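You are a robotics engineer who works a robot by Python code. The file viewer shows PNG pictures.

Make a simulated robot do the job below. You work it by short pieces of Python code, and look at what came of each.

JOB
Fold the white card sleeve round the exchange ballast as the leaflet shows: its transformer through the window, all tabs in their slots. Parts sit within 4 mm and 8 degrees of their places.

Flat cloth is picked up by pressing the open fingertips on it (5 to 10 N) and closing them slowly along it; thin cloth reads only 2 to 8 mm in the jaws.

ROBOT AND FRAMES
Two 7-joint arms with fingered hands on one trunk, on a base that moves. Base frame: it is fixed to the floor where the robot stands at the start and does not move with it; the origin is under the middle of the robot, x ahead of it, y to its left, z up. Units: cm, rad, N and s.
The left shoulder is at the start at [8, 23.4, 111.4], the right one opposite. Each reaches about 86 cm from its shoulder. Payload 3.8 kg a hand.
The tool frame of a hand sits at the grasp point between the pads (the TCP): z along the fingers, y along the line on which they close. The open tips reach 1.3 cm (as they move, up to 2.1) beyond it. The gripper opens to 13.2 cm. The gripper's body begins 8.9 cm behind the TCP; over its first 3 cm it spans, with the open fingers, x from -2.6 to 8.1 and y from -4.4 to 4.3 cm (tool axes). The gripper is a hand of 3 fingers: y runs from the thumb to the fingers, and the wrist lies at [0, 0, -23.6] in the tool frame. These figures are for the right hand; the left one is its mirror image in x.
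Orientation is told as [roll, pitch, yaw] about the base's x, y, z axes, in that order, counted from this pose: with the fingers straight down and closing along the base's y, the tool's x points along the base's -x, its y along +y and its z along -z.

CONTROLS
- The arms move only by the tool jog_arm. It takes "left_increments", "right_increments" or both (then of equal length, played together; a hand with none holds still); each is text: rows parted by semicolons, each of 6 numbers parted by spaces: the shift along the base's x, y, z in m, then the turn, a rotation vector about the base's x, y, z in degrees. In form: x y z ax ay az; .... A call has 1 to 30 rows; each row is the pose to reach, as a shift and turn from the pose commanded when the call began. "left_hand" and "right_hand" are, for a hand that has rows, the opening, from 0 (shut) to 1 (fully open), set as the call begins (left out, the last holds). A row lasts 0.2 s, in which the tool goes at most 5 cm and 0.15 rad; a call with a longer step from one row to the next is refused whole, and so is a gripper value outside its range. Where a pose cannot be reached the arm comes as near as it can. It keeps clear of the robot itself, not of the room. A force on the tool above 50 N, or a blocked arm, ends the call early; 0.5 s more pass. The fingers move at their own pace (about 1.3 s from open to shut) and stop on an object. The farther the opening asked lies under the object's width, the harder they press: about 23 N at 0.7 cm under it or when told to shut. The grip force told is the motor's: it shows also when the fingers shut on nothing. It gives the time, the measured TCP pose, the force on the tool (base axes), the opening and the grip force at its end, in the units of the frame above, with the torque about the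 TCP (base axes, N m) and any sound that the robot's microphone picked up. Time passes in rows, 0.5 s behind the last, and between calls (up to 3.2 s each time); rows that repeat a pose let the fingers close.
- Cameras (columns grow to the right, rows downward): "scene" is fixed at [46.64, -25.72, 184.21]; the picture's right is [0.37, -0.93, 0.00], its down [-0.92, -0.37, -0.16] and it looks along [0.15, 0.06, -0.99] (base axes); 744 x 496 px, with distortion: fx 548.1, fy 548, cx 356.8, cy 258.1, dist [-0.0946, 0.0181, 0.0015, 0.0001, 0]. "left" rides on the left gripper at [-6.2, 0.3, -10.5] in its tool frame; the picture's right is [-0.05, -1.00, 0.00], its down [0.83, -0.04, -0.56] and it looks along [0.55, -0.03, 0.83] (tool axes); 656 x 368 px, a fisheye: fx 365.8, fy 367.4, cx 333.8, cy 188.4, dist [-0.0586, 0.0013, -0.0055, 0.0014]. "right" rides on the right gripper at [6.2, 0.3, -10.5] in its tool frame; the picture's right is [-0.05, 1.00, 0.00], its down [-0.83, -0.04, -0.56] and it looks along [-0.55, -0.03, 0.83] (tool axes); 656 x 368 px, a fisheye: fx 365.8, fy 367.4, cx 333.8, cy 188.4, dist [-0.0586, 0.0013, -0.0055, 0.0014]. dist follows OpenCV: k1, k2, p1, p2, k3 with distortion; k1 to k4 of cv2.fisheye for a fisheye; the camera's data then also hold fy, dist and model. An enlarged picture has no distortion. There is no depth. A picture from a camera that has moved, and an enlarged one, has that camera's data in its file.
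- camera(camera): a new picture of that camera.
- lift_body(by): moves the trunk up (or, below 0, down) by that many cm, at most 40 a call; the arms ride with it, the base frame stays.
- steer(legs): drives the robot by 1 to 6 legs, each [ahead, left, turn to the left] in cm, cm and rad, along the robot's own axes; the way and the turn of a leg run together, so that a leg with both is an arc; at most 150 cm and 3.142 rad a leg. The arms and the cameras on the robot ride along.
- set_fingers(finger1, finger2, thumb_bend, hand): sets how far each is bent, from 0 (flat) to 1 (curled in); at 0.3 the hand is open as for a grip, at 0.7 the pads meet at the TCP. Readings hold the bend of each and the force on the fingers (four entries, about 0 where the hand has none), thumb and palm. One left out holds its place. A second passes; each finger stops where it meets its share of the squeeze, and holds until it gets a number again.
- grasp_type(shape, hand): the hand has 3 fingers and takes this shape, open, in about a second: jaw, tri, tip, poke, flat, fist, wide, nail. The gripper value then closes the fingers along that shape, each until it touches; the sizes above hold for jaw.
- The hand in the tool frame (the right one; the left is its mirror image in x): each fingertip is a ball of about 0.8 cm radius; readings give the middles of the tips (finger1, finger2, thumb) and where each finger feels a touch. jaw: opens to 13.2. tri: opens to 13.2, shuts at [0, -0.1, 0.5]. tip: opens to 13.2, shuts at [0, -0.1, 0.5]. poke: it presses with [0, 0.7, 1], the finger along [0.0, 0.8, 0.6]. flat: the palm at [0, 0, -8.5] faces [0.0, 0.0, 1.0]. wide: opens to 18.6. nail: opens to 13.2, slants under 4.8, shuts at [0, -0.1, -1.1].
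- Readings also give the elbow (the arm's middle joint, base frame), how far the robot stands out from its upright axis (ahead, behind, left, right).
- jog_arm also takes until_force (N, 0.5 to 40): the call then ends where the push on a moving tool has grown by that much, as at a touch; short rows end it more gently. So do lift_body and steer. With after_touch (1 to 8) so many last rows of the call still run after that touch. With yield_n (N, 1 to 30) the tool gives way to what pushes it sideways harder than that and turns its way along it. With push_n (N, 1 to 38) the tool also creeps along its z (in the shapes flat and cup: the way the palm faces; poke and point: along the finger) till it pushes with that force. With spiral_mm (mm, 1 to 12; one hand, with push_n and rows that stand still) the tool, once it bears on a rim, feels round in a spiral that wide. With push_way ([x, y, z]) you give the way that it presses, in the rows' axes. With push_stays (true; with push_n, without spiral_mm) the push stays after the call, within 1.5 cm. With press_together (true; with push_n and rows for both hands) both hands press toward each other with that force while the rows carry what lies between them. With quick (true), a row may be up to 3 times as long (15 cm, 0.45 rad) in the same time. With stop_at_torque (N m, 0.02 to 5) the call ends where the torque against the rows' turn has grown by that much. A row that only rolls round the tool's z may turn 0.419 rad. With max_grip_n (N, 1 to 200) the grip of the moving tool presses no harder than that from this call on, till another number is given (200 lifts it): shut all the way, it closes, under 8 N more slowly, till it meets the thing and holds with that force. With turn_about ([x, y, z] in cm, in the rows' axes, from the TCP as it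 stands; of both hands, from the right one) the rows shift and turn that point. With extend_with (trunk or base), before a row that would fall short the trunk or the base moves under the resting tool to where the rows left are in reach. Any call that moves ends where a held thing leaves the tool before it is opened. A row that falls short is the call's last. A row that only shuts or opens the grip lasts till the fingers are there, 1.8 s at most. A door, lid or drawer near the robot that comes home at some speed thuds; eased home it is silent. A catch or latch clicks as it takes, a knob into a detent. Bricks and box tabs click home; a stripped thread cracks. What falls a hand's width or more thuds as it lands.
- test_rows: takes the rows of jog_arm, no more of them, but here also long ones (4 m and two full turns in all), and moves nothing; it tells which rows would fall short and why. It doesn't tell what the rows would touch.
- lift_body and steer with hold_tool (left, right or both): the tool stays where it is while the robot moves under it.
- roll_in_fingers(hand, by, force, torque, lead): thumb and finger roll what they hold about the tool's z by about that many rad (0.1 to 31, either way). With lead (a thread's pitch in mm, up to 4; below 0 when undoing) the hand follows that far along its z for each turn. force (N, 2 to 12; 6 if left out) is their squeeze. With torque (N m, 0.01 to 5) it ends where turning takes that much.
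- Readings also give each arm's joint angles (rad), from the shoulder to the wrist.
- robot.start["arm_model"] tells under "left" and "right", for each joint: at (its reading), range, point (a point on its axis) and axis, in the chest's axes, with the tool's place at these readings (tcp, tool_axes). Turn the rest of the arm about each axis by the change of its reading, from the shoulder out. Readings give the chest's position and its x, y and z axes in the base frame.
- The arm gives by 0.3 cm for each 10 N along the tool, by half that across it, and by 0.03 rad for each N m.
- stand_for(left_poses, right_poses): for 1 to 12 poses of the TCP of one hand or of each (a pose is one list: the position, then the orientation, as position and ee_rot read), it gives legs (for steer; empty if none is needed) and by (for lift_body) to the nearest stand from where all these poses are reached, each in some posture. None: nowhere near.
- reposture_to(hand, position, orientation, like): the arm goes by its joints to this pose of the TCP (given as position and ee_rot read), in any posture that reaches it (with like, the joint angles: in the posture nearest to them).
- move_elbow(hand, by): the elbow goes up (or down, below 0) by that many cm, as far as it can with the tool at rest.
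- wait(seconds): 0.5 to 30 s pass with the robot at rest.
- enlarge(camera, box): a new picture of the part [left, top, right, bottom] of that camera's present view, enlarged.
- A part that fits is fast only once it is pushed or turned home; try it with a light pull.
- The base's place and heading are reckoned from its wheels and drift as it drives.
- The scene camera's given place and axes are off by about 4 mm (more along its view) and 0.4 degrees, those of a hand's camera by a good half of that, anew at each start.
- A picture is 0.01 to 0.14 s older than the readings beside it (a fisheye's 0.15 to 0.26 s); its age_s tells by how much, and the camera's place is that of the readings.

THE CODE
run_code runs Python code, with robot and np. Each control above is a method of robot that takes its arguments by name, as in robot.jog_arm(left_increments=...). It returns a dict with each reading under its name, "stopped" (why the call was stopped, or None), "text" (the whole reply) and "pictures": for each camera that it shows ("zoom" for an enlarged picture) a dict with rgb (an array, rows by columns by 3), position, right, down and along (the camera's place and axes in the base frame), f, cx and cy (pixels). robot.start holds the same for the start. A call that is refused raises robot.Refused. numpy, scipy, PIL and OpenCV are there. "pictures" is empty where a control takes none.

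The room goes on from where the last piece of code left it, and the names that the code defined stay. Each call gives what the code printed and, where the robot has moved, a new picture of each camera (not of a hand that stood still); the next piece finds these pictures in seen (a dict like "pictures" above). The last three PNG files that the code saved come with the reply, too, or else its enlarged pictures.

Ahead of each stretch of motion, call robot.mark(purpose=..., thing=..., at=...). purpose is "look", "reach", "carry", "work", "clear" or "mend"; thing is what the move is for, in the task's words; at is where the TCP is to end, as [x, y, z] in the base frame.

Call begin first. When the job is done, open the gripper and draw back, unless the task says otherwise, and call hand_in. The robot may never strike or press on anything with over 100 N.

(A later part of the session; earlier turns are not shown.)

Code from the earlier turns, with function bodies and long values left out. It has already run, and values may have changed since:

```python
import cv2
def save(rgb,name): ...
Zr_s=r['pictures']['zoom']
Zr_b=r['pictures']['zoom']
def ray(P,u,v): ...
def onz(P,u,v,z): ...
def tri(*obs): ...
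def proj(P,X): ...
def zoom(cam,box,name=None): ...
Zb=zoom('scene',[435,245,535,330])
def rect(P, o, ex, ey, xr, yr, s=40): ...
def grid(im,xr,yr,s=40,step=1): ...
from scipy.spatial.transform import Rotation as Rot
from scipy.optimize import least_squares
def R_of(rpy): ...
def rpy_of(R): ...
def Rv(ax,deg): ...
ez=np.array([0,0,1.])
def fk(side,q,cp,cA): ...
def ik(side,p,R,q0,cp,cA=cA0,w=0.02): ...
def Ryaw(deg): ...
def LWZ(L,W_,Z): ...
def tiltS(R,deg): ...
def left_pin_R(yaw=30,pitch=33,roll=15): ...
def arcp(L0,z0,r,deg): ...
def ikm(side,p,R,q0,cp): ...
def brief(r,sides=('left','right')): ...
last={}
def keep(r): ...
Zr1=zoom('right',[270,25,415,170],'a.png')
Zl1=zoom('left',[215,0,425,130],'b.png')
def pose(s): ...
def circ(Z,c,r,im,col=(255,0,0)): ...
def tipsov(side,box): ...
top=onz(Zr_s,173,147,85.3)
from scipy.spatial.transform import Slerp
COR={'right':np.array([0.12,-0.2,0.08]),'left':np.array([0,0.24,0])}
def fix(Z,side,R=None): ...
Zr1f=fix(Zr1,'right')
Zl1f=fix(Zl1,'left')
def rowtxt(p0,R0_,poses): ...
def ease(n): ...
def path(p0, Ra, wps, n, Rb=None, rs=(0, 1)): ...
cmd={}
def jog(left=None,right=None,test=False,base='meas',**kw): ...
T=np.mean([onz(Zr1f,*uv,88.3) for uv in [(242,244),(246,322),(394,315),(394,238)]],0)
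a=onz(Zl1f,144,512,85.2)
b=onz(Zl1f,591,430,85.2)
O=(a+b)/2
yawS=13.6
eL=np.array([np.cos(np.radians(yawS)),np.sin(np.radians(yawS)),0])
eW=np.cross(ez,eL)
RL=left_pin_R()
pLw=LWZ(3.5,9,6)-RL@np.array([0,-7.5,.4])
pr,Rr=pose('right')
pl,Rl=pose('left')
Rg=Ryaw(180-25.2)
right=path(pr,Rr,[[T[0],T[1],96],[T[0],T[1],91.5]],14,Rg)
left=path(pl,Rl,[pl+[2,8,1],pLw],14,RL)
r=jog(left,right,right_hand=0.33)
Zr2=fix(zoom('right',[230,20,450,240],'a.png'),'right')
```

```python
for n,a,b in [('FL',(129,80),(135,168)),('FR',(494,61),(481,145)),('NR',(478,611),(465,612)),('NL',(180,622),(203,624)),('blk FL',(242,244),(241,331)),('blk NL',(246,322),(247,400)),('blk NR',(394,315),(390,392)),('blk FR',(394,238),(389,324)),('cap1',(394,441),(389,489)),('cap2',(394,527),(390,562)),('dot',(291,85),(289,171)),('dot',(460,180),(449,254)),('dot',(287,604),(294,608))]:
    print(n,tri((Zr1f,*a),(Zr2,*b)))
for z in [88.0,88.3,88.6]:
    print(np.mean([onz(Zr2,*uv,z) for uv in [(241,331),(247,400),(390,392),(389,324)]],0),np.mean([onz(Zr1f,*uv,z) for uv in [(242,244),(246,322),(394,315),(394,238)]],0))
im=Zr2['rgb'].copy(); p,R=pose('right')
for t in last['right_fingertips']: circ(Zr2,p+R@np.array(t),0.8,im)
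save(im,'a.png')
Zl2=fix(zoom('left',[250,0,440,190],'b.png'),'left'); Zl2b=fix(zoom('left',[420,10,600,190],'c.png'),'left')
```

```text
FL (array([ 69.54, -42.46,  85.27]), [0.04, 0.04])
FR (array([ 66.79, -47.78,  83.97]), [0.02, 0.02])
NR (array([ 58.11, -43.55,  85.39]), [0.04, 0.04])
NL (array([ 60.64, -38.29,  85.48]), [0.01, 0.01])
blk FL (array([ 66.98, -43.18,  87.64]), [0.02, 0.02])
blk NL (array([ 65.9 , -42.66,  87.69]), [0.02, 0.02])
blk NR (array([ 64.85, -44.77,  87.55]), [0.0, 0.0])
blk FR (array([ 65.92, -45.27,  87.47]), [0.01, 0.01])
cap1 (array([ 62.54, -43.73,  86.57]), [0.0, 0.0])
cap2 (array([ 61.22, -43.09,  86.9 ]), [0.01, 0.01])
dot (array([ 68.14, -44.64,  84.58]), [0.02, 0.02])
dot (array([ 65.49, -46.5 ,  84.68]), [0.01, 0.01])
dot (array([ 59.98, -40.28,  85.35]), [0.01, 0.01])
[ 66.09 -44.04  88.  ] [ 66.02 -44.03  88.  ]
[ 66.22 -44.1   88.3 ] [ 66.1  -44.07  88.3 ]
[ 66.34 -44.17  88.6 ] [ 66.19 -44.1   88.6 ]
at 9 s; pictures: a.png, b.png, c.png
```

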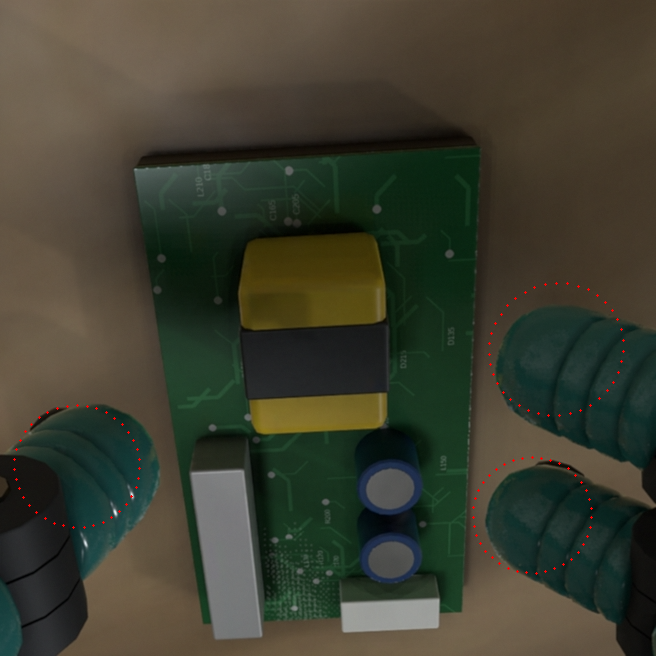

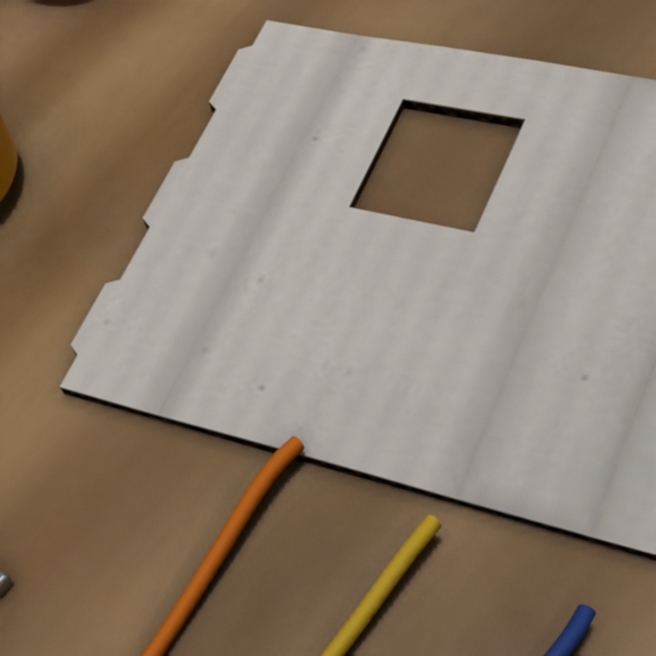

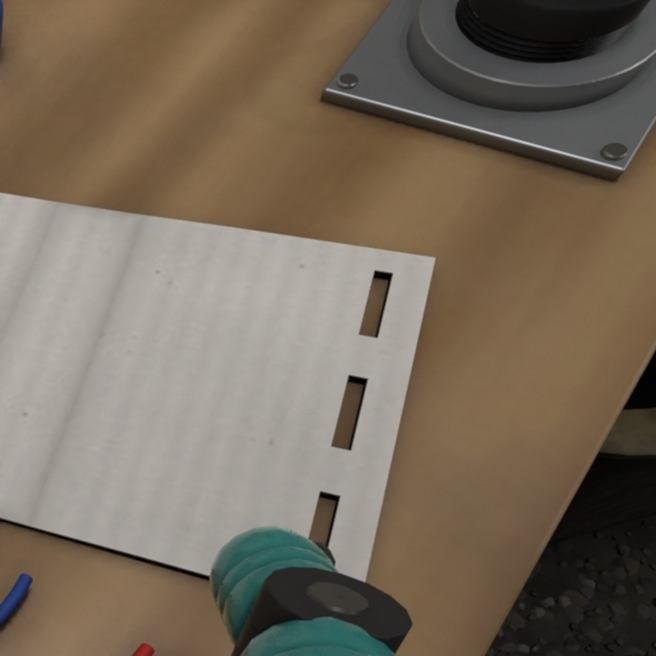

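```python
p,R=pose('right')
for i in range(3):
    P=robot.camera(camera='right'); Q=P['pictures']['right']; print(Q['position'],R.T@(np.array(Q['position'])-p), [k for k in P.keys()])
print(p,cmd['right'][0]); print(fk('right',last['right_joint angles'],np.array(last['chest position']),last['chest axes'])[0])
p,R=pose('left'); print(R.T@(np.array(seen['left']['position'])-p), p, cmd['left'][0], fk('left',last['left_joint angles'],np.array(last['chest position']),last['chest axes'])[0])
print(last['chest position'],last['robot x, y, heading'])
for n,a,b in [('NR',(591,430),(436,258)),('slot R far right',(554,380),(375,271)),('slot R near right',(555,399),(393,273)),('slot M far right',(400,410),(349,376)),('slot L far right',(250,438),(320,492)),('dot',(464,129),(158,272)),('dot',(534,303),(301,266)),('dot',(161,74),(25,413))]:
    print(n,tri((Zl1f,*a),(Zl2b,*b)))
for z in [85.0,85.2,85.4]:
  print(z)
  for n,Z,uv in [('FR',Zl2,(267,20)),('FL',Zl2,(60,387)),('wFR',Zl2,(403,99)),('wNR',Zl2,(525,119)),('wNL',Zl2,(475,231)),('wFL',Zl2,(350,207)),('NR',Zl2b,(436,258))]:
    q=onz(Z,*uv,z); print('  ',n,round((q-O)@eL,2),round((q-O)@eW,2),end='')
  print()
```

```text
[ 71.63 -47.06 101.99] [  6.17   0.49 -10.58] ['stopped', 'text', 'taken', 'pictures']
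[ 71.63 -47.06 101.99] [  6.17   0.49 -10.58] ['stopped', 'text', 'taken', 'pictures']
[ 71.63 -47.06 101.99] [  6.17   0.49 -10.58] ['stopped', 'text', 'taken', 'pictures']
[ 66.27 -44.04  91.39] [ 66.1  -44.07  91.5 ]
[ 66.26 -44.17  91.44]
[ -6.09   0.21 -10.31] [65.29 11.61 93.31] [65.2  11.71 93.05] [65.3  11.55 93.3 ]
[20.33, -6.97, 110.62] [17.24, -6.83, -0.0]
NR (array([59.6 , -7.95, 85.02]), [0.13, 0.13])
slot R far right (array([60.77, -6.85, 84.99]), [0.13, 0.13])
slot R near right (array([60.33, -6.93, 85.04]), [0.13, 0.13])
slot M far right (array([59.87, -3.16, 84.97]), [0.14, 0.14])
slot L far right (array([58.99,  0.55, 84.99]), [0.15, 0.15])
dot (array([65.9 , -4.14, 85.05]), [0.12, 0.12])
dot (array([62.52, -6.1 , 85.05]), [0.14, 0.14])
dot (array([66.58,  2.21, 85.14]), [0.13, 0.13])
85.0
   FR 20.19 -5.87   FL 20.18 5.75   wFR 15.78 -4.03   wNR 12.8 -4.03   wNL 12.79 -0.66   wFL 15.77 -0.64   NR 0.19 -5.76
85.2
   FR 20.04 -5.64   FL 20.04 5.86   wFR 15.68 -3.82   wNR 12.73 -3.81   wNL 12.72 -0.48   wFL 15.67 -0.46   NR 0.26 -5.53
85.4
   FR 19.9 -5.4   FL 19.9 5.97   wFR 15.59 -3.6   wNR 12.67 -3.6   wNL 12.66 -0.31   wFL 15.57 -0.29   NR 0.32 -5.3
at 9 s; pictures: none, as the robot has not moved
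```

```python
pg=np.array([66.12,-44.05,87.55])
p0=(cmd['right'][0]+pose('right')[0])/2; cmd['right']=(p0,Rg)
r=jog(right=path(p0,Rg,[pg],5),base='cmd'); brief(r,['right'])
r=jog(right=[(pg,Rg)]*3,base='cmd',right_hand=0.0,max_grip_n=12); brief(r,['right'])
print(r['text'][-600:])
Zr3=fix(zoom('right',[200,20,480,300],'a.png'),'right')
```

```text
t 10.6 stopped None
  right p [66.22, -44.18, 87.59] rot [0.004, 0.003, 2.702] F [0.4, -0.4, 0.1] M [0.0, -0.02, 0.01] gap 4.42 grip 0.0
    q [1.634, 1.552, -1.276, 1.784, -1.45, 1.417, -0.518] elbow [40.21, -58.6, 115.38] tips [[1.24, 3.05, 0.4], [-1.27, 2.97, 0.49], [-0.06, -3.1, 0.3]] ff [0.1, 0.1, 0.0, 0.0, 0.1, 0.0]
t 12.2 stopped None
  right p [66.21, -44.19, 87.59] rot [0.004, 0.003, 2.702] F [-0.4, 0.3, 0.3] M [0.02, 0.02, -0.02] gap 1.89 grip 12.7
    q [1.634, 1.552, -1.276, 1.784, -1.452, 1.417, -0.518] elbow [40.21, -58.6, 115.38] tips [[1.22, 1.74, 0.56], [-1.22, 1.73, 0.42], [-0.03, -1.58, 0.37]] ff [5.4, 5.3, 0.0, 0.1, 11.0, 0.1]
.0, 0.1, 11.0, 0.1]
right_fingertips: [[1.22, 1.74, 0.56], [-1.22, 1.73, 0.42], [-0.03, -1.58, 0.37]]
right_touch: [[1.16, 1.23, 0.5], [-1.11, 1.18, 0.49], [-0.08, -1.02, 0.34]]
right_joint angles: [1.634, 1.552, -1.276, 1.784, -1.452, 1.417, -0.518]
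right_elbow: [40.21, -58.6, 115.38]
right joints allow a turn about the tool's z of: [3.491, -2.443]
trunk travel left (down, up): [-40.5, 7.7]
robot x, y, heading: [17.24, -6.83, -0.0]
stands out: [57.4, 28.0, 61.8, 58.9]
chest position: [20.33, -6.98, 110.62]
chest axes: [[0.9193, -0.0042, -0.3935], [0.0046, 1.0, 0.0], [0.3935, -0.0018, 0.9193]]
at 12 s; pictures: scene, right, a.png
```

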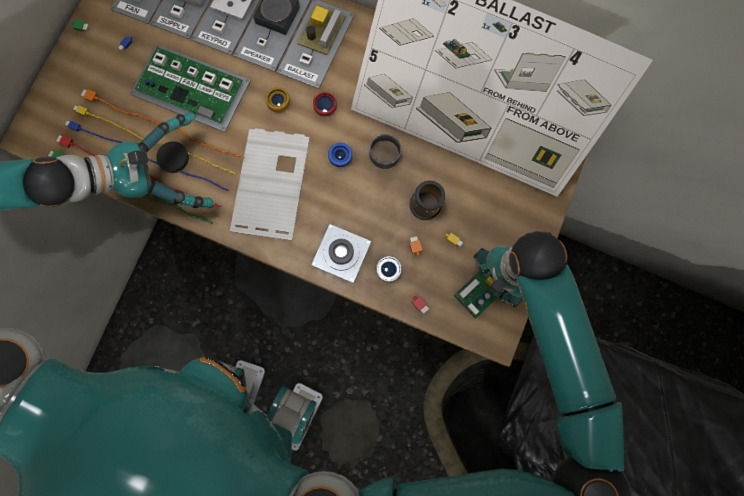

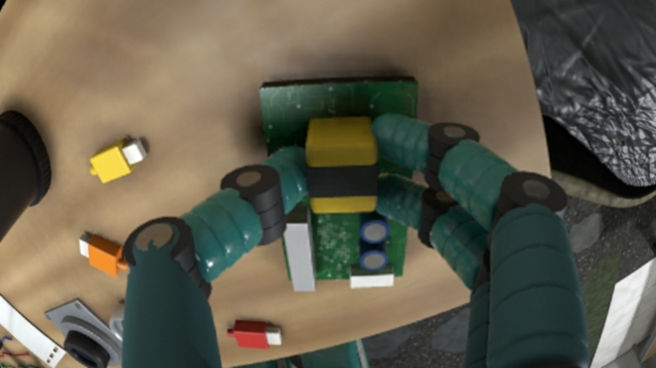

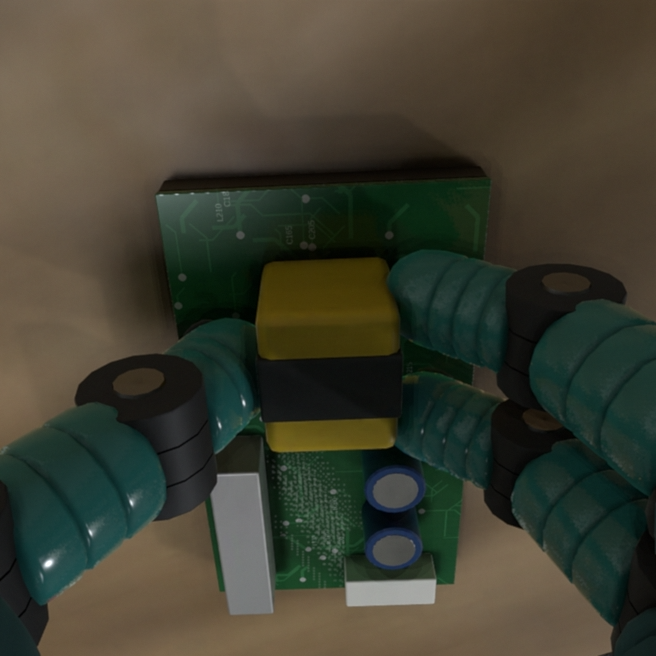

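```python
O=np.array([58.2,-2.3,85.05])
Rp=Ryaw(yawS+90)
pp=LWZ(4.62,-2.34,0); pp[2]=90.0
robot.mark(purpose='carry',thing='exchange ballast',at=[pp[0],pp[1],87.8])
right=path(pg,Rg,[pg+[0,0,9],(pg+pp)/2+[0,0,5],pp+[0,-2,6],pp],24,Rp,rs=(0.1,0.9))
print(np.array([p for p,_ in right])[::2])
t=jog(right=right,test=True,base='cmd')
if 'every row is in reach' in t['text']:
    r=jog(right=right,base='cmd'); brief(r)
    Zr4=fix(zoom('right',[170,0,500,330],'a.png'),'right'); Zl4=fix(zoom('left',[380,0,600,220],'b.png'),'left')
```

```text
[[ 66.12 -43.98  88.35]
 [ 66.06 -43.24  90.11]
 [ 65.92 -41.29  91.76]
 [ 65.67 -37.87  93.05]
 [ 65.33 -33.08  93.9 ]
 [ 64.9  -27.32  94.32]
 [ 64.46 -21.22  94.4 ]
 [ 64.04 -15.45  94.16]
 [ 63.69 -10.61  93.61]
 [ 63.44  -7.04  92.78]
 [ 63.3   -4.81  91.7 ]
 [ 63.25  -3.73  90.53]]
every row is in reach
right fingertips at the last pose, as now bent (base frame): [[61.8, -5.2, 89.6], [61.2, -2.8, 89.6], [64.8, -3.2, 89.7]]
t 16.0 stopped stopped in row 17 (right hand): the held thing left the tool; the commanded pose is now the measured one
  left p [65.16, 11.55, 93.19] rot [0.38, -0.946, -1.264] F [0.1, -0.6, 0.6] M [-0.02, 0.0, -0.04] gap 13.17 grip 0.0
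    q [1.464, 1.792, -1.328, 2.382, -2.255, 0.25, -1.122] elbow [33.62, 47.47, 117.23] tips [[-1.29, 7.35, 0.55], [1.2, 7.44, 0.48], [0.02, -7.49, 0.41]] ff [0.0, 0.0, 0.0, 0.1, 0.0, 0.0]
  right p [63.92, -14.99, 94.26] rot [0.002, 0.006, 2.063] F [-0.2, 0.0, 0.0] M [-0.05, 0.0, -0.03] gap 0.01 grip 0.7
    q [1.977, 0.929, -1.267, 1.824, -1.41, 1.607, 0.841] elbow [54.17, -43.19, 116.56] tips [[1.28, 0.92, 0.61], [-1.23, 0.95, 0.54], [0.0, -0.83, 0.44]] ff [0.0, 0.1, 0.1, 0.0, 0.0, 0.0]
at 16 s; pictures: scene, right, a.png, b.png
```

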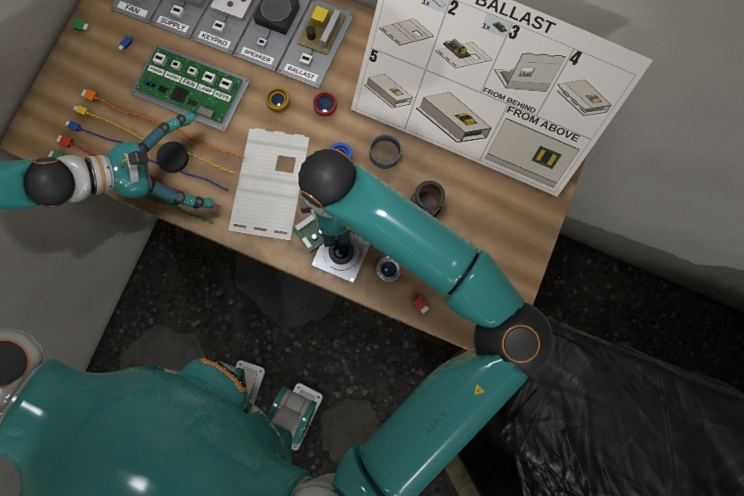

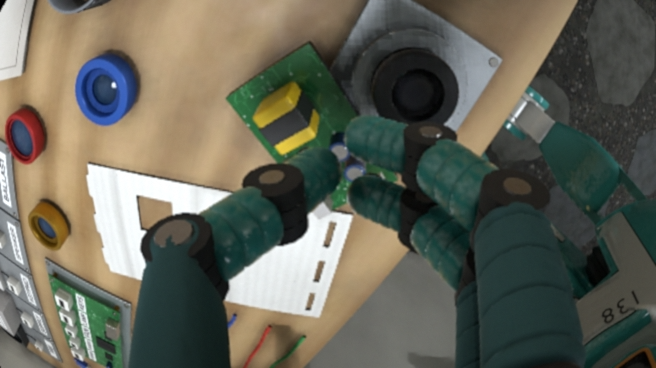

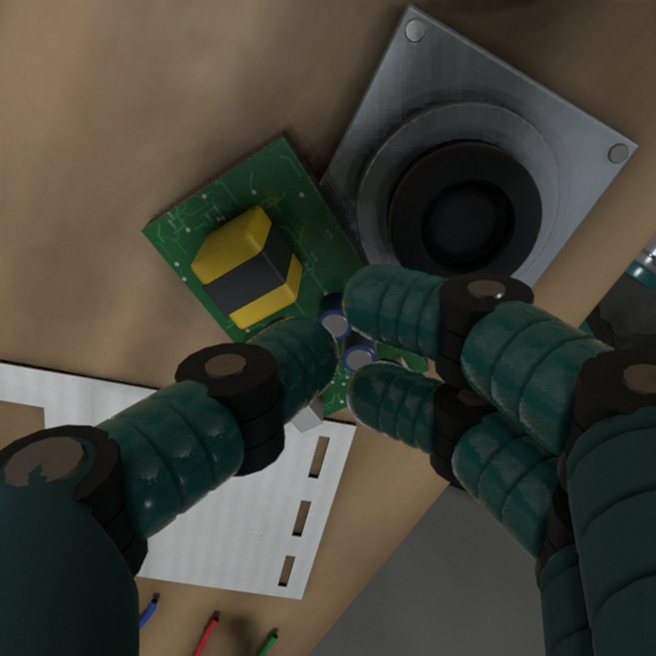

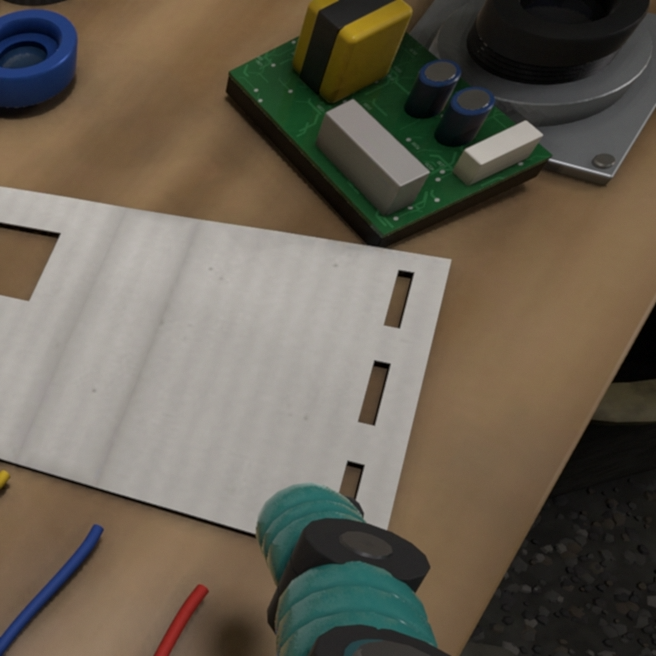

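```python
print(r['text'][:200]); print([k for k in r.keys() if 'sound' in k or 'hear' in k or 'mic' in k]); print(r['text'][-400:])
Zs5=zoom('scene',[275,185,395,290],'a.png'); Zl5=fix(zoom('left',[440,0,610,120],'b.png'),'left'); Zr5=fix(zoom('right',[215,20,435,240],'c.png'),'right')
```

```text
clock: 16.0
left_position: [65.16, 11.55, 93.19]
left_ee_rot: [0.38, -0.946, -1.264]
left_force: [0.1, -0.6, 0.6]
left_moment: [-0.02, 0.0, -0.04]
left_finger_gap: 13.17
left_grip_force: 0.0
left_shap
[]
a turn about the tool's z of: [2.094, -3.84]
trunk travel left (down, up): [-40.4, 7.7]
robot x, y, heading: [17.24, -6.84, -0.0]
stands out: [55.7, 28.0, 61.7, 41.7]
chest position: [20.26, -7.05, 110.63]
chest axes: [[0.9189, -0.004, -0.3945], [0.0046, 1.0, 0.0005], [0.3945, -0.0023, 0.9189]]
stopped in row 17 (right hand): the held thing left the tool; the commanded pose is now the measured one
at 16 s; pictures: a.png, b.png, c.png
```

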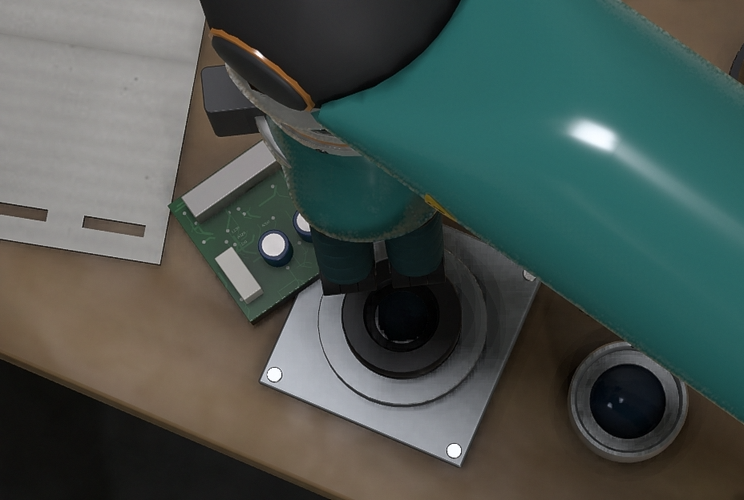

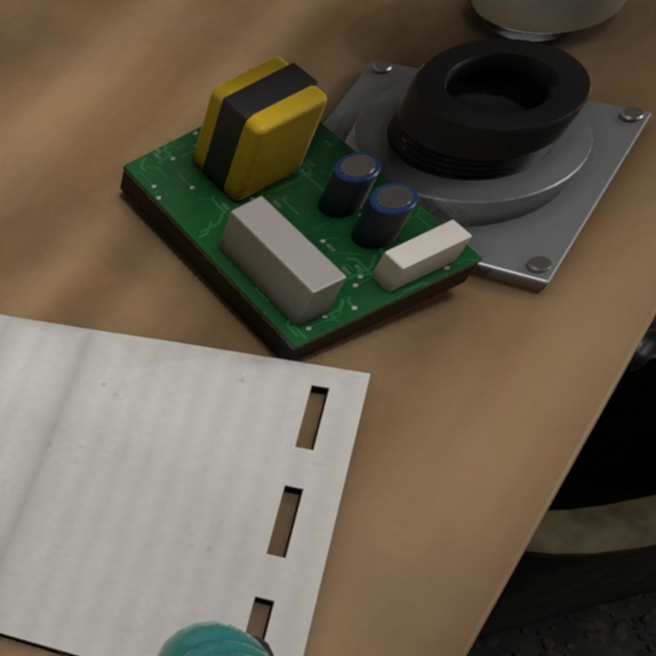

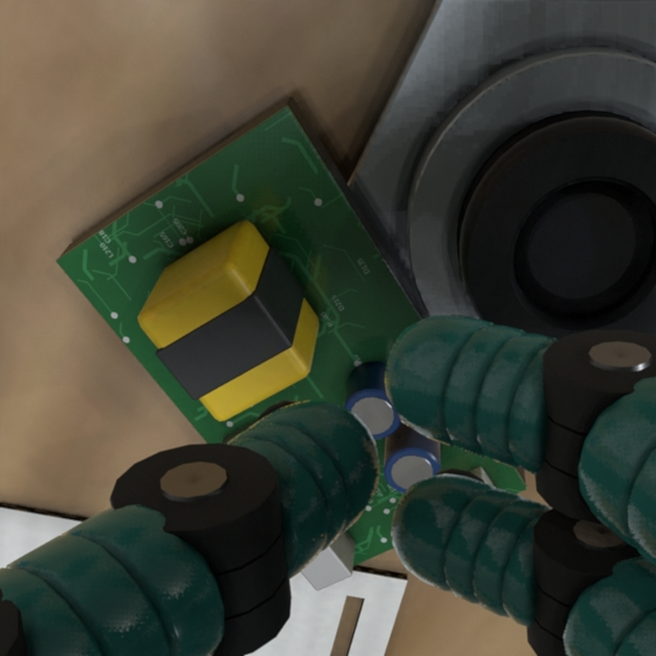

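```python
BM={'FL':(4.84,2.82,0),'FR':(4.84,-2.82,0),'NR':(-4.84,-2.82,0),'NL':(-4.84,2.82,0)}
def fitpose(model,obs,x0):
    def f(x):
        R=Rot.from_rotvec(x[3:]).as_matrix(); out=[]
        for Z,n,uv in obs: out+=list((proj(Z,x[:3]+R@np.array(model[n]))[0]-uv)*1500/Z['f'])
        return np.array(out)
    s=least_squares(f,x0,loss='soft_l1',f_scale=3); return s.x[:3],Rot.from_rotvec(s.x[3:]).as_matrix(),np.sqrt(np.mean(s.fun**2))
c4=['FL','FR','NR','NL']
views=[(Zb,[(405,79),(535,211),(316,425),(186,293)]),(Zr_b,[(353,477),(162,427),(242,180),(447,241)]),(Zr1f,[(129,80),(494,61),(478,611),(180,622)]),(Zr2,[(135,168),(481,145),(465,612),(203,624)])]
# each view moved into the ballast's own frame (board level)
def localcam(Z,uvs):
    def f(x):
        R=Rv(ez,x[3]); return np.concatenate([proj(Z,x[:3]+R@np.array(BM[n]))[0]-uv for n,uv in zip(c4,uvs)])
    s=least_squares(f,[64,-43,85.9,-25]); R=Rv(ez,s.x[3]); print(s.x,np.abs(s.fun).max().round(1))
    Y=dict(Z); Y['position']=R.T@(np.array(Z['position'])-s.x[:3])
    for k in ('right','down','along'): Y[k]=R.T@np.array(Z[k])
    return Y
V=[localcam(*v) for v in views]
feat={'bFL':[(417,152),(298,481),(242,244),(241,331)],'bNL':[(391,179),(305,455),(246,322),(247,400)],'bNR':[(443,231),(226,434),(394,315),(390,392)],'bFR':[(471,204),(217,460),(394,238),(389,324)],
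'cap1':[(380,294),(254,338),(394,441),(389,489)],'cap2':[(342,330),(267,296),(394,527),(390,562)],
'hNL':[(217,283),(420,289),(198,626),(214,639)],'hNR':[(238,308),(384,281),(252,624),(262,637)],'hFL':[(309,196),(378,388),(180,419),(191,472)],'hFR':[(332,218),(345,382),(237,416),(248,470)],
'cFL':[(285,338),(320,261),(339,587),(342,603)],'cFR':[(332,385),(247,240),(451,584),(439,600)]}
for n,uvs in feat.items():
    q,e=tri(*[(Z,*uv) for Z,uv in zip(V,uvs)]); BM[n]=tuple(q); print(n,q,e)
oL=[(Zl5,n,uv) for n,uv in [('FL',(122,166)),('NL',(294,347)),('NR',(482,261)),('cap1',(357,165)),('cap2',(393,197)),('hFL',(232,211)),('hFR',(263,196)),('hNL',(313,292)),('hNR',(346,277)),('bFL',(209,92)),('bNL',(225,103)),('bFR',(299,64)),('bNR',(318,81))]]
oR=[(Zr5,n,uv) for n,uv in [('FL',(56,261)),('FR',(288,104)),('NR',(527,489)),('cap1',(373,414)),('cap2',(411,471)),('bFL',(156,351)),('bNL',(189,401)),('bNR',(292,346)),('bFR',(255,292)),('hNL',(320,590)),('hNR',(353,574))]]
oL=[o for o in oL if o[1][0]!='b']
for o in (oL,oR,oL+oR):
    t,R,e=fitpose(BM,o,np.r_[64,-12,86,0,0,0]); print(t,Rot.from_matrix(R).as_euler('xyz',degrees=True),round(e,1))
tB,RB=t,R
for n in c4: print(n,tB+RB@np.array(BM[n]))
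print('lens top',tri((Zl5,496,78),(Zr5,582,245)), 'plate corner', tri((Zr4,411,4),(Zl5,366,59)), tri((Zr4,637,146),(Zl5,650,111)))
```

```text
[ 64.72 -43.21  85.79 -24.68] 0.8
[ 64.82 -43.16  85.78 -24.89] 2.2
[ 64.01 -43.07  85.93 -25.2 ] 1.6
[ 64.09 -43.13  85.86 -24.77] 1.6
bFL [2.88 1.14 2.34] [0.05, 0.04, 0.03, 0.01]
bNL [1.72 1.12 2.41] [0.07, 0.05, 0.02, 0.03]
bNR [ 1.73 -1.11  2.4 ] [0.07, 0.05, 0.04, 0.03]
bFR [ 2.89 -1.11  2.38] [0.03, 0.03, 0.03, 0.02]
cap1 [-0.8  -1.19  1.26] [0.03, 0.01, 0.01, 0.03]
cap2 [-2.42 -1.19  1.27] [0.02, 0.04, 0.04, 0.04]
hNL [-4.18  2.42  1.29] [0.03, 0.02, 0.04, 0.02]
hNR [-4.2   1.45  1.31] [0.08, 0.07, 0.05, 0.03]
hFL [-0.23  2.39  1.26] [0.02, 0.01, 0.01, 0.02]
hFR [-0.21  1.42  1.33] [0.03, 0.06, 0.01, 0.06]
cFL [-3.76 -0.21  0.85] [0.04, 0.03, 0.01, 0.01]
cFR [-3.76 -2.19  0.88] [0.02, 0.02, 0.05, 0.02]
[ 64.3  -12.48  85.66] [ -4.55  -1.67 -32.44] 1.7
[ 63.87 -12.11  85.96] [ -4.66  -0.88 -32.51] 3.0
[ 64.01 -12.06  85.95] [ -4.32  -1.23 -33.98] 10.4
FL [ 69.6  -12.43  85.85]
FR [ 66.45 -17.09  86.27]
NR [ 58.42 -11.68  86.06]
NL [61.57 -7.02 85.64]
lens top (array([ 60.88, -17.35,  87.42]), [0.2, 0.2]) plate corner (array([ 64.83, -21.46,  85.18]), [0.33, 0.33]) (array([ 56.54, -21.24,  85.28]), [0.24, 0.24])
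at 16 s; pictures: none, as the robot has not moved
```

```python
tB,RB,e=fitpose(BM,oR,np.r_[64,-12,86,0,0,0])
Rin=np.stack([np.cross([1,0,0],[0,0,-1]),[1,0,0],[0,0,-1]],1).astype(float)   # tool axes in the ballast frame: y along +u
Rg=RB@Rin; print(Rg,rpy_of(Rg))
pa=tB+RB@np.array([0,0,4.0])
robot.mark(purpose='mend',thing='exchange ballast',at=list(tB+[0,0,0.5]))
pr,Rr=pose('right')
right=path(pr,Rr,[pr+[0,1.5,0.5],pa+[0,0,4],pa],20,Rg,rs=(0,0.95))
pl,Rl=pose('left'); pLw2=pl+2.5*eW+[0,0,0.5]
left=path(pl,Rl,[pLw2],20)
t=jog(left,right,test=True)
if 'every row is in reach' in t['text']:
    r=jog(left,right,right_hand=0.87,max_grip_n=16); brief(r)
    Zr6=fix(zoom('right',[200,10,480,290],'a.png'),'right')
```

```text
[[ 0.54  0.84 -0.03]
 [ 0.84 -0.54 -0.08]
 [-0.08  0.02 -1.  ]] [ 0.02 -0.08 -2.14]
every row is in reach
left fingertips at the last pose, as now bent (base frame): [[71.0, 17.2, 96.0], [70.6, 18.5, 94.1], [58.9, 9.5, 91.9]]
right fingertips at the last pose, as now bent (base frame): [[65.5, -11.3, 89.2], [64.2, -13.3, 89.5], [63.4, -11.3, 89.5]]
t 20.4 stopped None
  left p [64.65, 14.08, 93.84] rot [0.38, -0.946, -1.264] F [-0.4, -0.1, 0.1] M [-0.03, -0.05, -0.01] gap 13.17 grip 0.1
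    q [1.506, 1.874, -1.401, 2.37, -1.972, 0.173, -1.421] elbow [31.27, 47.64, 118.73] tips [[-1.29, 7.35, 0.55], [1.2, 7.44, 0.48], [0.02, -7.49, 0.41]] ff [0.1, 0.1, 0.1, 0.0, 0.0, 0.0]
  right p [63.97, -11.72, 90.09] rot [0.019, -0.078, -2.133] F [0.1, -0.4, 0.5] M [0.02, -0.02, 0.02] gap 11.49 grip 0.1
    q [1.89, 0.75, -1.248, 1.723, -1.522, 1.677, -1.201] elbow [56.34, -38.47, 112.65] tips [[1.2, 6.54, 0.53], [-1.19, 6.67, 0.58], [0.02, -6.73, 0.35]] ff [0.1, 0.0, 0.0, 0.1, 0.1, 0.0]
at 20 s; pictures: scene, right, left, a.png
```

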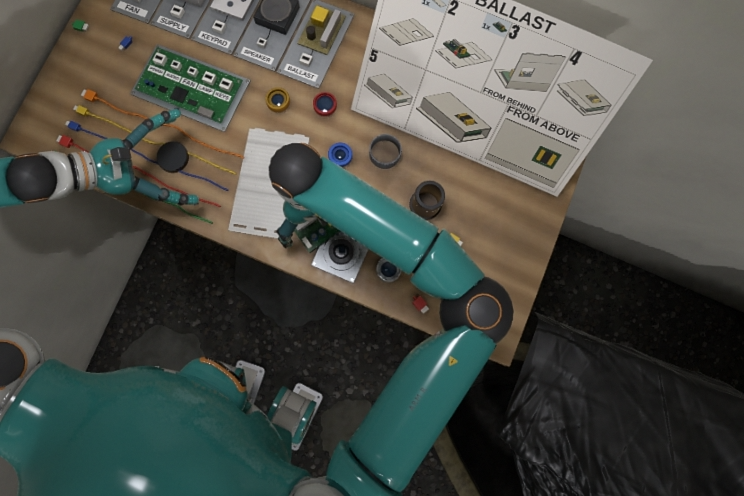

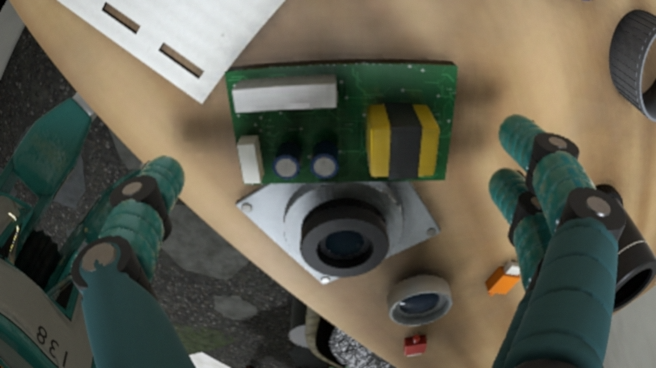

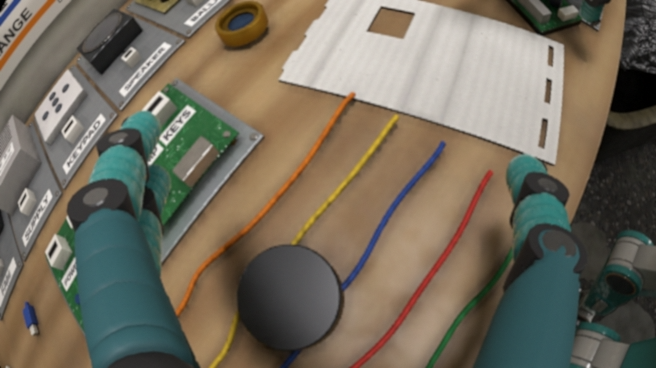

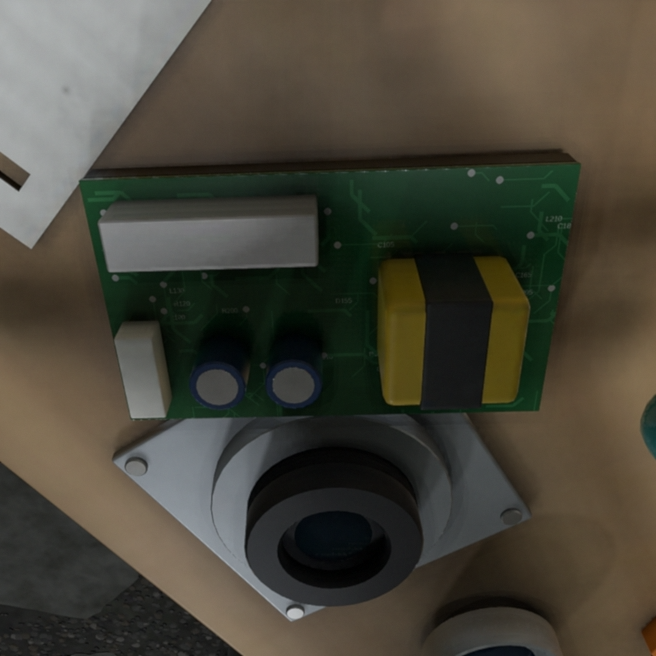

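```python
o6=[(Zr6,n,uv) for n,uv in [('NL',(80,181)),('FL',(580,162)),('FR',(539,410)),('cap1',(293,386)),('cap2',(217,387)),('bNL',(424,292)),('bFL',(492,291)),('bFR',(481,409)),('bNR',(421,409)),('hFL',(319,223)),('hFR',(318,267)),('hNL',(100,228)),('hNR',(107,272)),('cFR',(165,417))]]
t6,R6,e=fitpose(BM,o6,np.r_[64,-12,86,0,0,-.5]); print(t6,Rot.from_matrix(R6).as_euler('xyz',degrees=True),e)
p,R=pose('right'); print(R.T@(t6-p), R.T@(Zr6['position']-p), cmd['right'][0])
print('NR sleeve',[onz(Zr6,32,248,z) for z in (85.05,85.3,85.5)], tri((Zr6,32,248),(Zr4,355,425)))
```

```text
[ 63.94 -12.21  86.03] [ -4.11  -1.78 -32.66] 6.915192282823468
[-0.11  0.16  4.08] [  6.37   0.12 -10.26] [ 63.99 -11.8   89.95]
NR sleeve [array([59.22, -7.74, 85.05]), array([59.36, -7.7 , 85.3 ]), array([59.48, -7.67, 85.5 ])] (array([59.28, -7.72, 85.19]), [0.01, 0.01])
at 20 s; pictures: none, as the robot has not moved
```

```python
tB=np.array([63.92,-12.17,86.0])
p0=(cmd['right'][0]+p)/2; cmd['right']=(p0,Rg)
up=RB@ez
right=path(p0,Rg,[tB+up*1.1],4)
r=jog(right=right,base='cmd',until_force=4); brief(r,['right'])
if not r['stopped']:
    r=jog(right=[(tB+up*h,Rg) for h in np.arange(1.0,-0.11,-0.1)],base='cmd',until_force=2); brief(r,['right']); print(r.get('right_touch'))
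Zr7=fix(zoom('right',[130,20,530,300],'a.png'),'right')
```

```text
t 22.0 stopped None
  right p [64.04, -12.1, 86.85] rot [0.019, -0.078, -2.133] F [-0.5, 0.9, -0.3] M [0.02, 0.0, 0.01] gap 11.49 grip 0.1
    q [1.841, 0.747, -1.276, 1.728, -1.573, 1.635, -1.204] elbow [56.22, -38.89, 111.18] tips [[1.2, 6.54, 0.53], [-1.19, 6.67, 0.58], [0.02, -6.73, 0.35]] ff [0.0, 0.0, 0.1, 0.1, 0.0, 0.1]
t 24.3 stopped stopped in row 9 (right hand): the force on the tool changed by as much as was asked; the commanded pose now lies on the row's line, as far along as the tool got
  right p [64.02, -11.99, 86.43] rot [0.016, -0.078, -2.133] F [0.1, 1.7, 2.0] M [0.08, 0.11, 0.0] gap 11.56 grip 0.0
    q [1.831, 0.749, -1.279, 1.73, -1.58, 1.627, -1.208] elbow [55.79, -39.01, 110.5] tips [[1.2, 6.54, 0.53], [-1.19, 6.67, 0.58], [0.02, -6.73, 0.35]] ff [0.1, 0.0, 0.0, 0.0, 1.5, 0.0]
[None, None, [0.5, -7.32, 1.13]]
at 24 s; pictures: scene, right, a.png
```

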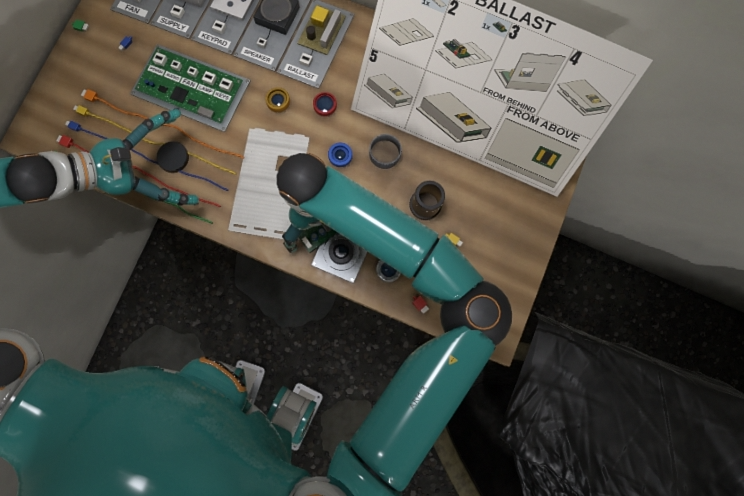

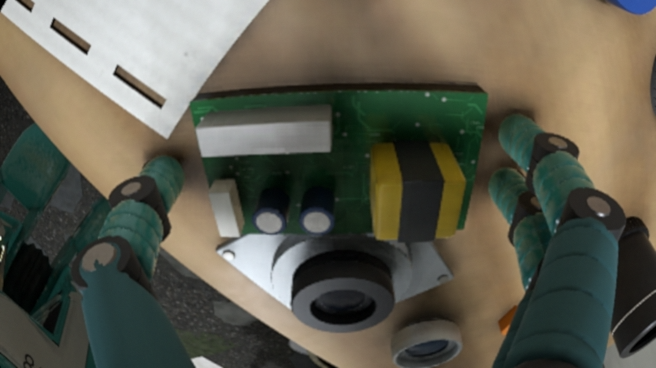

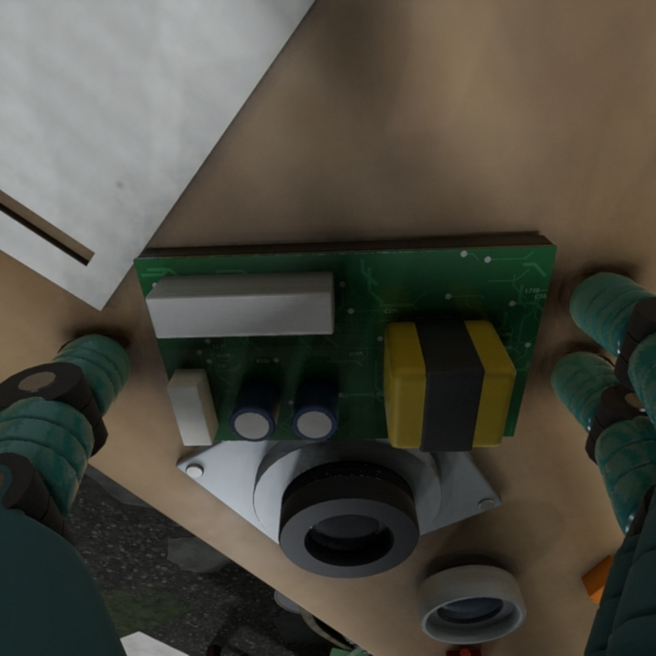

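```python
p0=np.array([63.98,-12.05,86.4]); cmd['right']=(p0,Rg)
r=jog(right=[(p0+[0,0,0.08],Rg)]*4,base='cmd',right_hand=0.55,max_grip_n=16); brief(r,['right']); print(r.get('right_touch'))
Zr8=fix(zoom('right',[130,20,530,300],'a.png'),'right')
if 8.8<r['right_finger_gap']<10.2:
    Rlev=Ryaw(237.4)
    r=jog(right=path(p0+[0,0,0.08],Rg,[p0+[0,0.3,1.5]],4,Rlev)+[(p0+[0,0.3,1.5],Rlev)]*3,base='cmd'); brief(r,['right']); print(r.get('right_touch'))
    Zr9=fix(zoom('right',[130,20,530,300],'b.png'),'right')
```

```text
t 25.9 stopped None
  right p [64.02, -11.99, 86.47] rot [0.018, -0.079, -2.132] F [0.3, -0.5, -0.5] M [-0.04, -0.09, -0.01] gap 8.58 grip 16.2
    q [1.833, 0.749, -1.281, 1.733, -1.581, 1.628, -1.203] elbow [56.23, -39.23, 110.81] tips [[1.2, 4.96, 0.48], [-1.24, 5.04, 0.48], [-0.02, -5.69, 0.46]] ff [9.0, 7.8, 0.1, 0.1, 15.9, 0.1]
[[1.25, 4.56, 0.65], [-1.21, 4.55, 0.53], [0.01, -5.1, 0.26]]
at 26 s; pictures: scene, right, a.png
```

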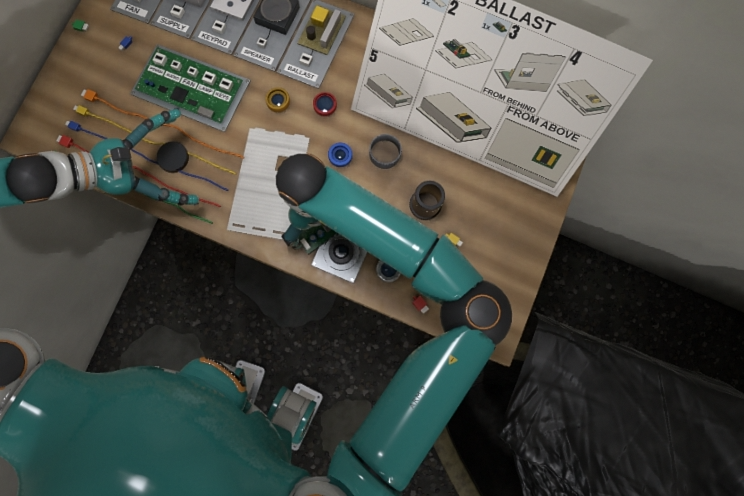

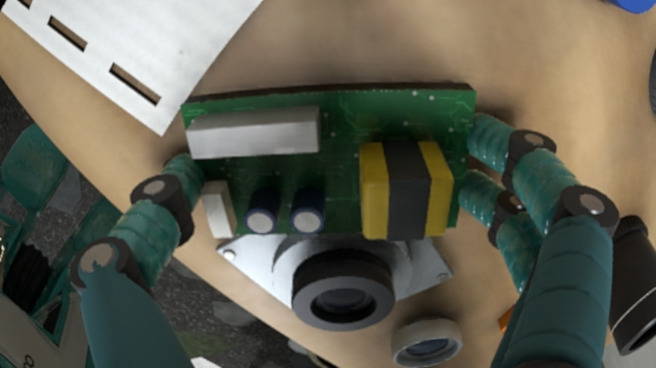

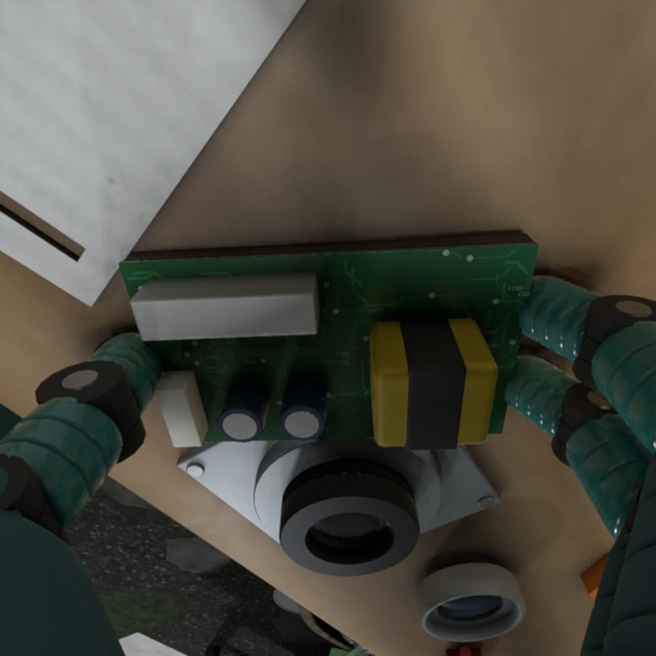

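```python
robot.mark(purpose='carry',thing='exchange ballast',at=[62.6,-1.1,86.6])
Rlev=Ryaw(230)
p1=p0+[0,1.0,1.9]
r=jog(right=path(p0+[0,0,0.08],Rg,[p0+[0,0,1.5],p1],6,Rlev,rs=(0.3,1)),base='cmd'); brief(r,['right']); print(r.get('right_touch'))
Zr9=fix(zoom('right',[130,20,530,300],'b.png'),'right')
```

```text
t 27.4 stopped None
  right p [64.15, -11.19, 88.22] rot [0.003, -0.008, -2.268] F [1.2, 0.0, -0.7] M [-0.04, 0.0, 0.01] gap 8.56 grip 16.4
    q [1.838, 0.775, -1.237, 1.77, -1.573, 1.599, -1.056] elbow [55.89, -39.67, 111.43] tips [[1.2, 4.96, 0.48], [-1.24, 5.04, 0.48], [0.02, -5.84, 0.43]] ff [8.3, 7.8, 0.0, 0.1, 15.9, 0.0]
[[1.05, 4.43, 0.62], [-1.17, 4.57, 0.54], [0.02, -5.18, 0.33]]
at 27 s; pictures: scene, right, b.png
```

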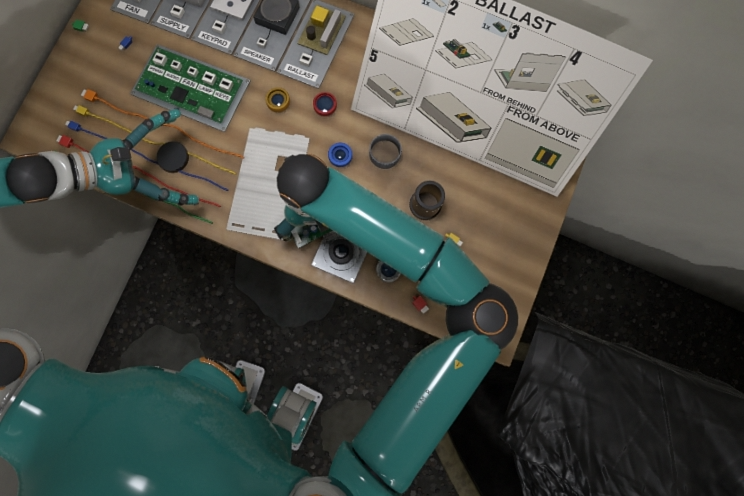

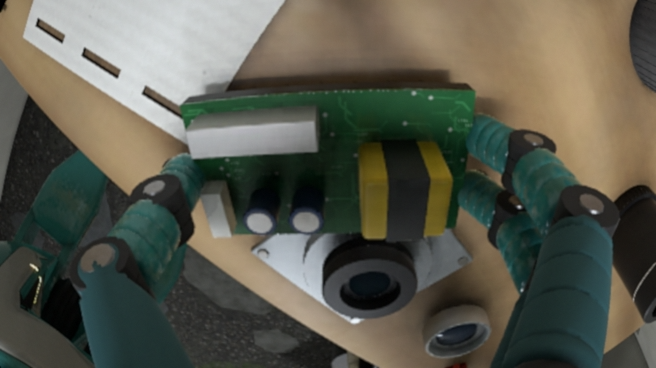

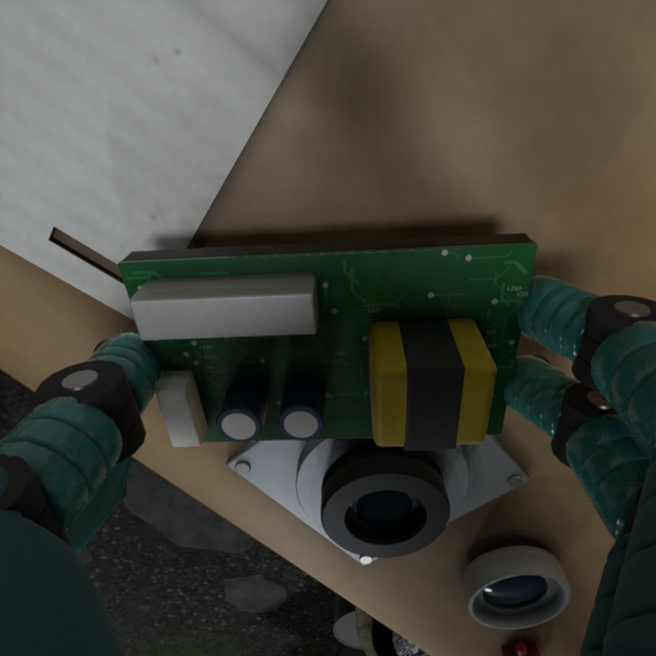

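```python
SM={'NR':(0,-5.87,0),'NL':(0,5.87,0),'FR':(20.22,-5.87,0),'FL':(20.22,5.87,0),'wNR':(12.75,-4.05,0),'wNL':(12.75,-0.64,0),'wFR':(15.72,-4.05,0),'wFL':(15.72,-0.64,0)}
for k,wc in (('sL',3.86),('sM',0),('sR',-3.86)):
    SM[k+'FL']=(1.39,wc+1.21,0);SM[k+'FR']=(1.39,wc-1.21,0);SM[k+'NL']=(0.92,wc+1.21,0);SM[k+'NR']=(0.92,wc-1.21,0)
Zs10=zoom('scene',[205,120,335,250],'a.png')
def fitflat(model,obs,x0,z=None):
    def f(x):
        R=Rv(ez,x[3]); t=x[:3].copy()
        if z is not None: t[2]=z
        return np.concatenate([(proj(Z,t+R@np.array(model[n]))[0]-uv) for Z,n,uv in obs]+[[0 if z is None else x[2]-z]])
    s=least_squares(f,x0,loss='soft_l1',f_scale=2); return s.x,round(np.abs(s.fun).max(),1)
o9=[(Zr9,n,uv) for n,uv in [('NL',(119,263)),('FL',(538,242)),('FR',(503,433)),('cap1',(300,424)),('cap2',(239,425)),('bNL',(407,363)),('bFL',(465,362)),('bFR',(455,449)),('bNR',(406,450)),('hFL',(315,302)),('hFR',(316,334)),('hNL',(132,308)),('hNR',(140,339))]]
t9,R9,e=fitpose(BM,o9,np.r_[64,-11,88,0,0,-.7]); p,R=pose('right'); print(R.T@(t9-p),Rot.from_matrix(R9).as_euler('xyz',degrees=True),e, 'via camera', R.T@(t9-Zr9['position'])+np.array([6.2,.3,-10.5])+COR['right'])
Zr10=fix(zoom('right',[10,0,290,140],'b.png'),'right')
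```

```text
[-0.13 -0.4   0.24] [ -0.34  -1.37 -39.58] 9.082103846685706 via camera [-0.05 -0.35  0.26]
at 27 s; pictures: a.png, b.png
```

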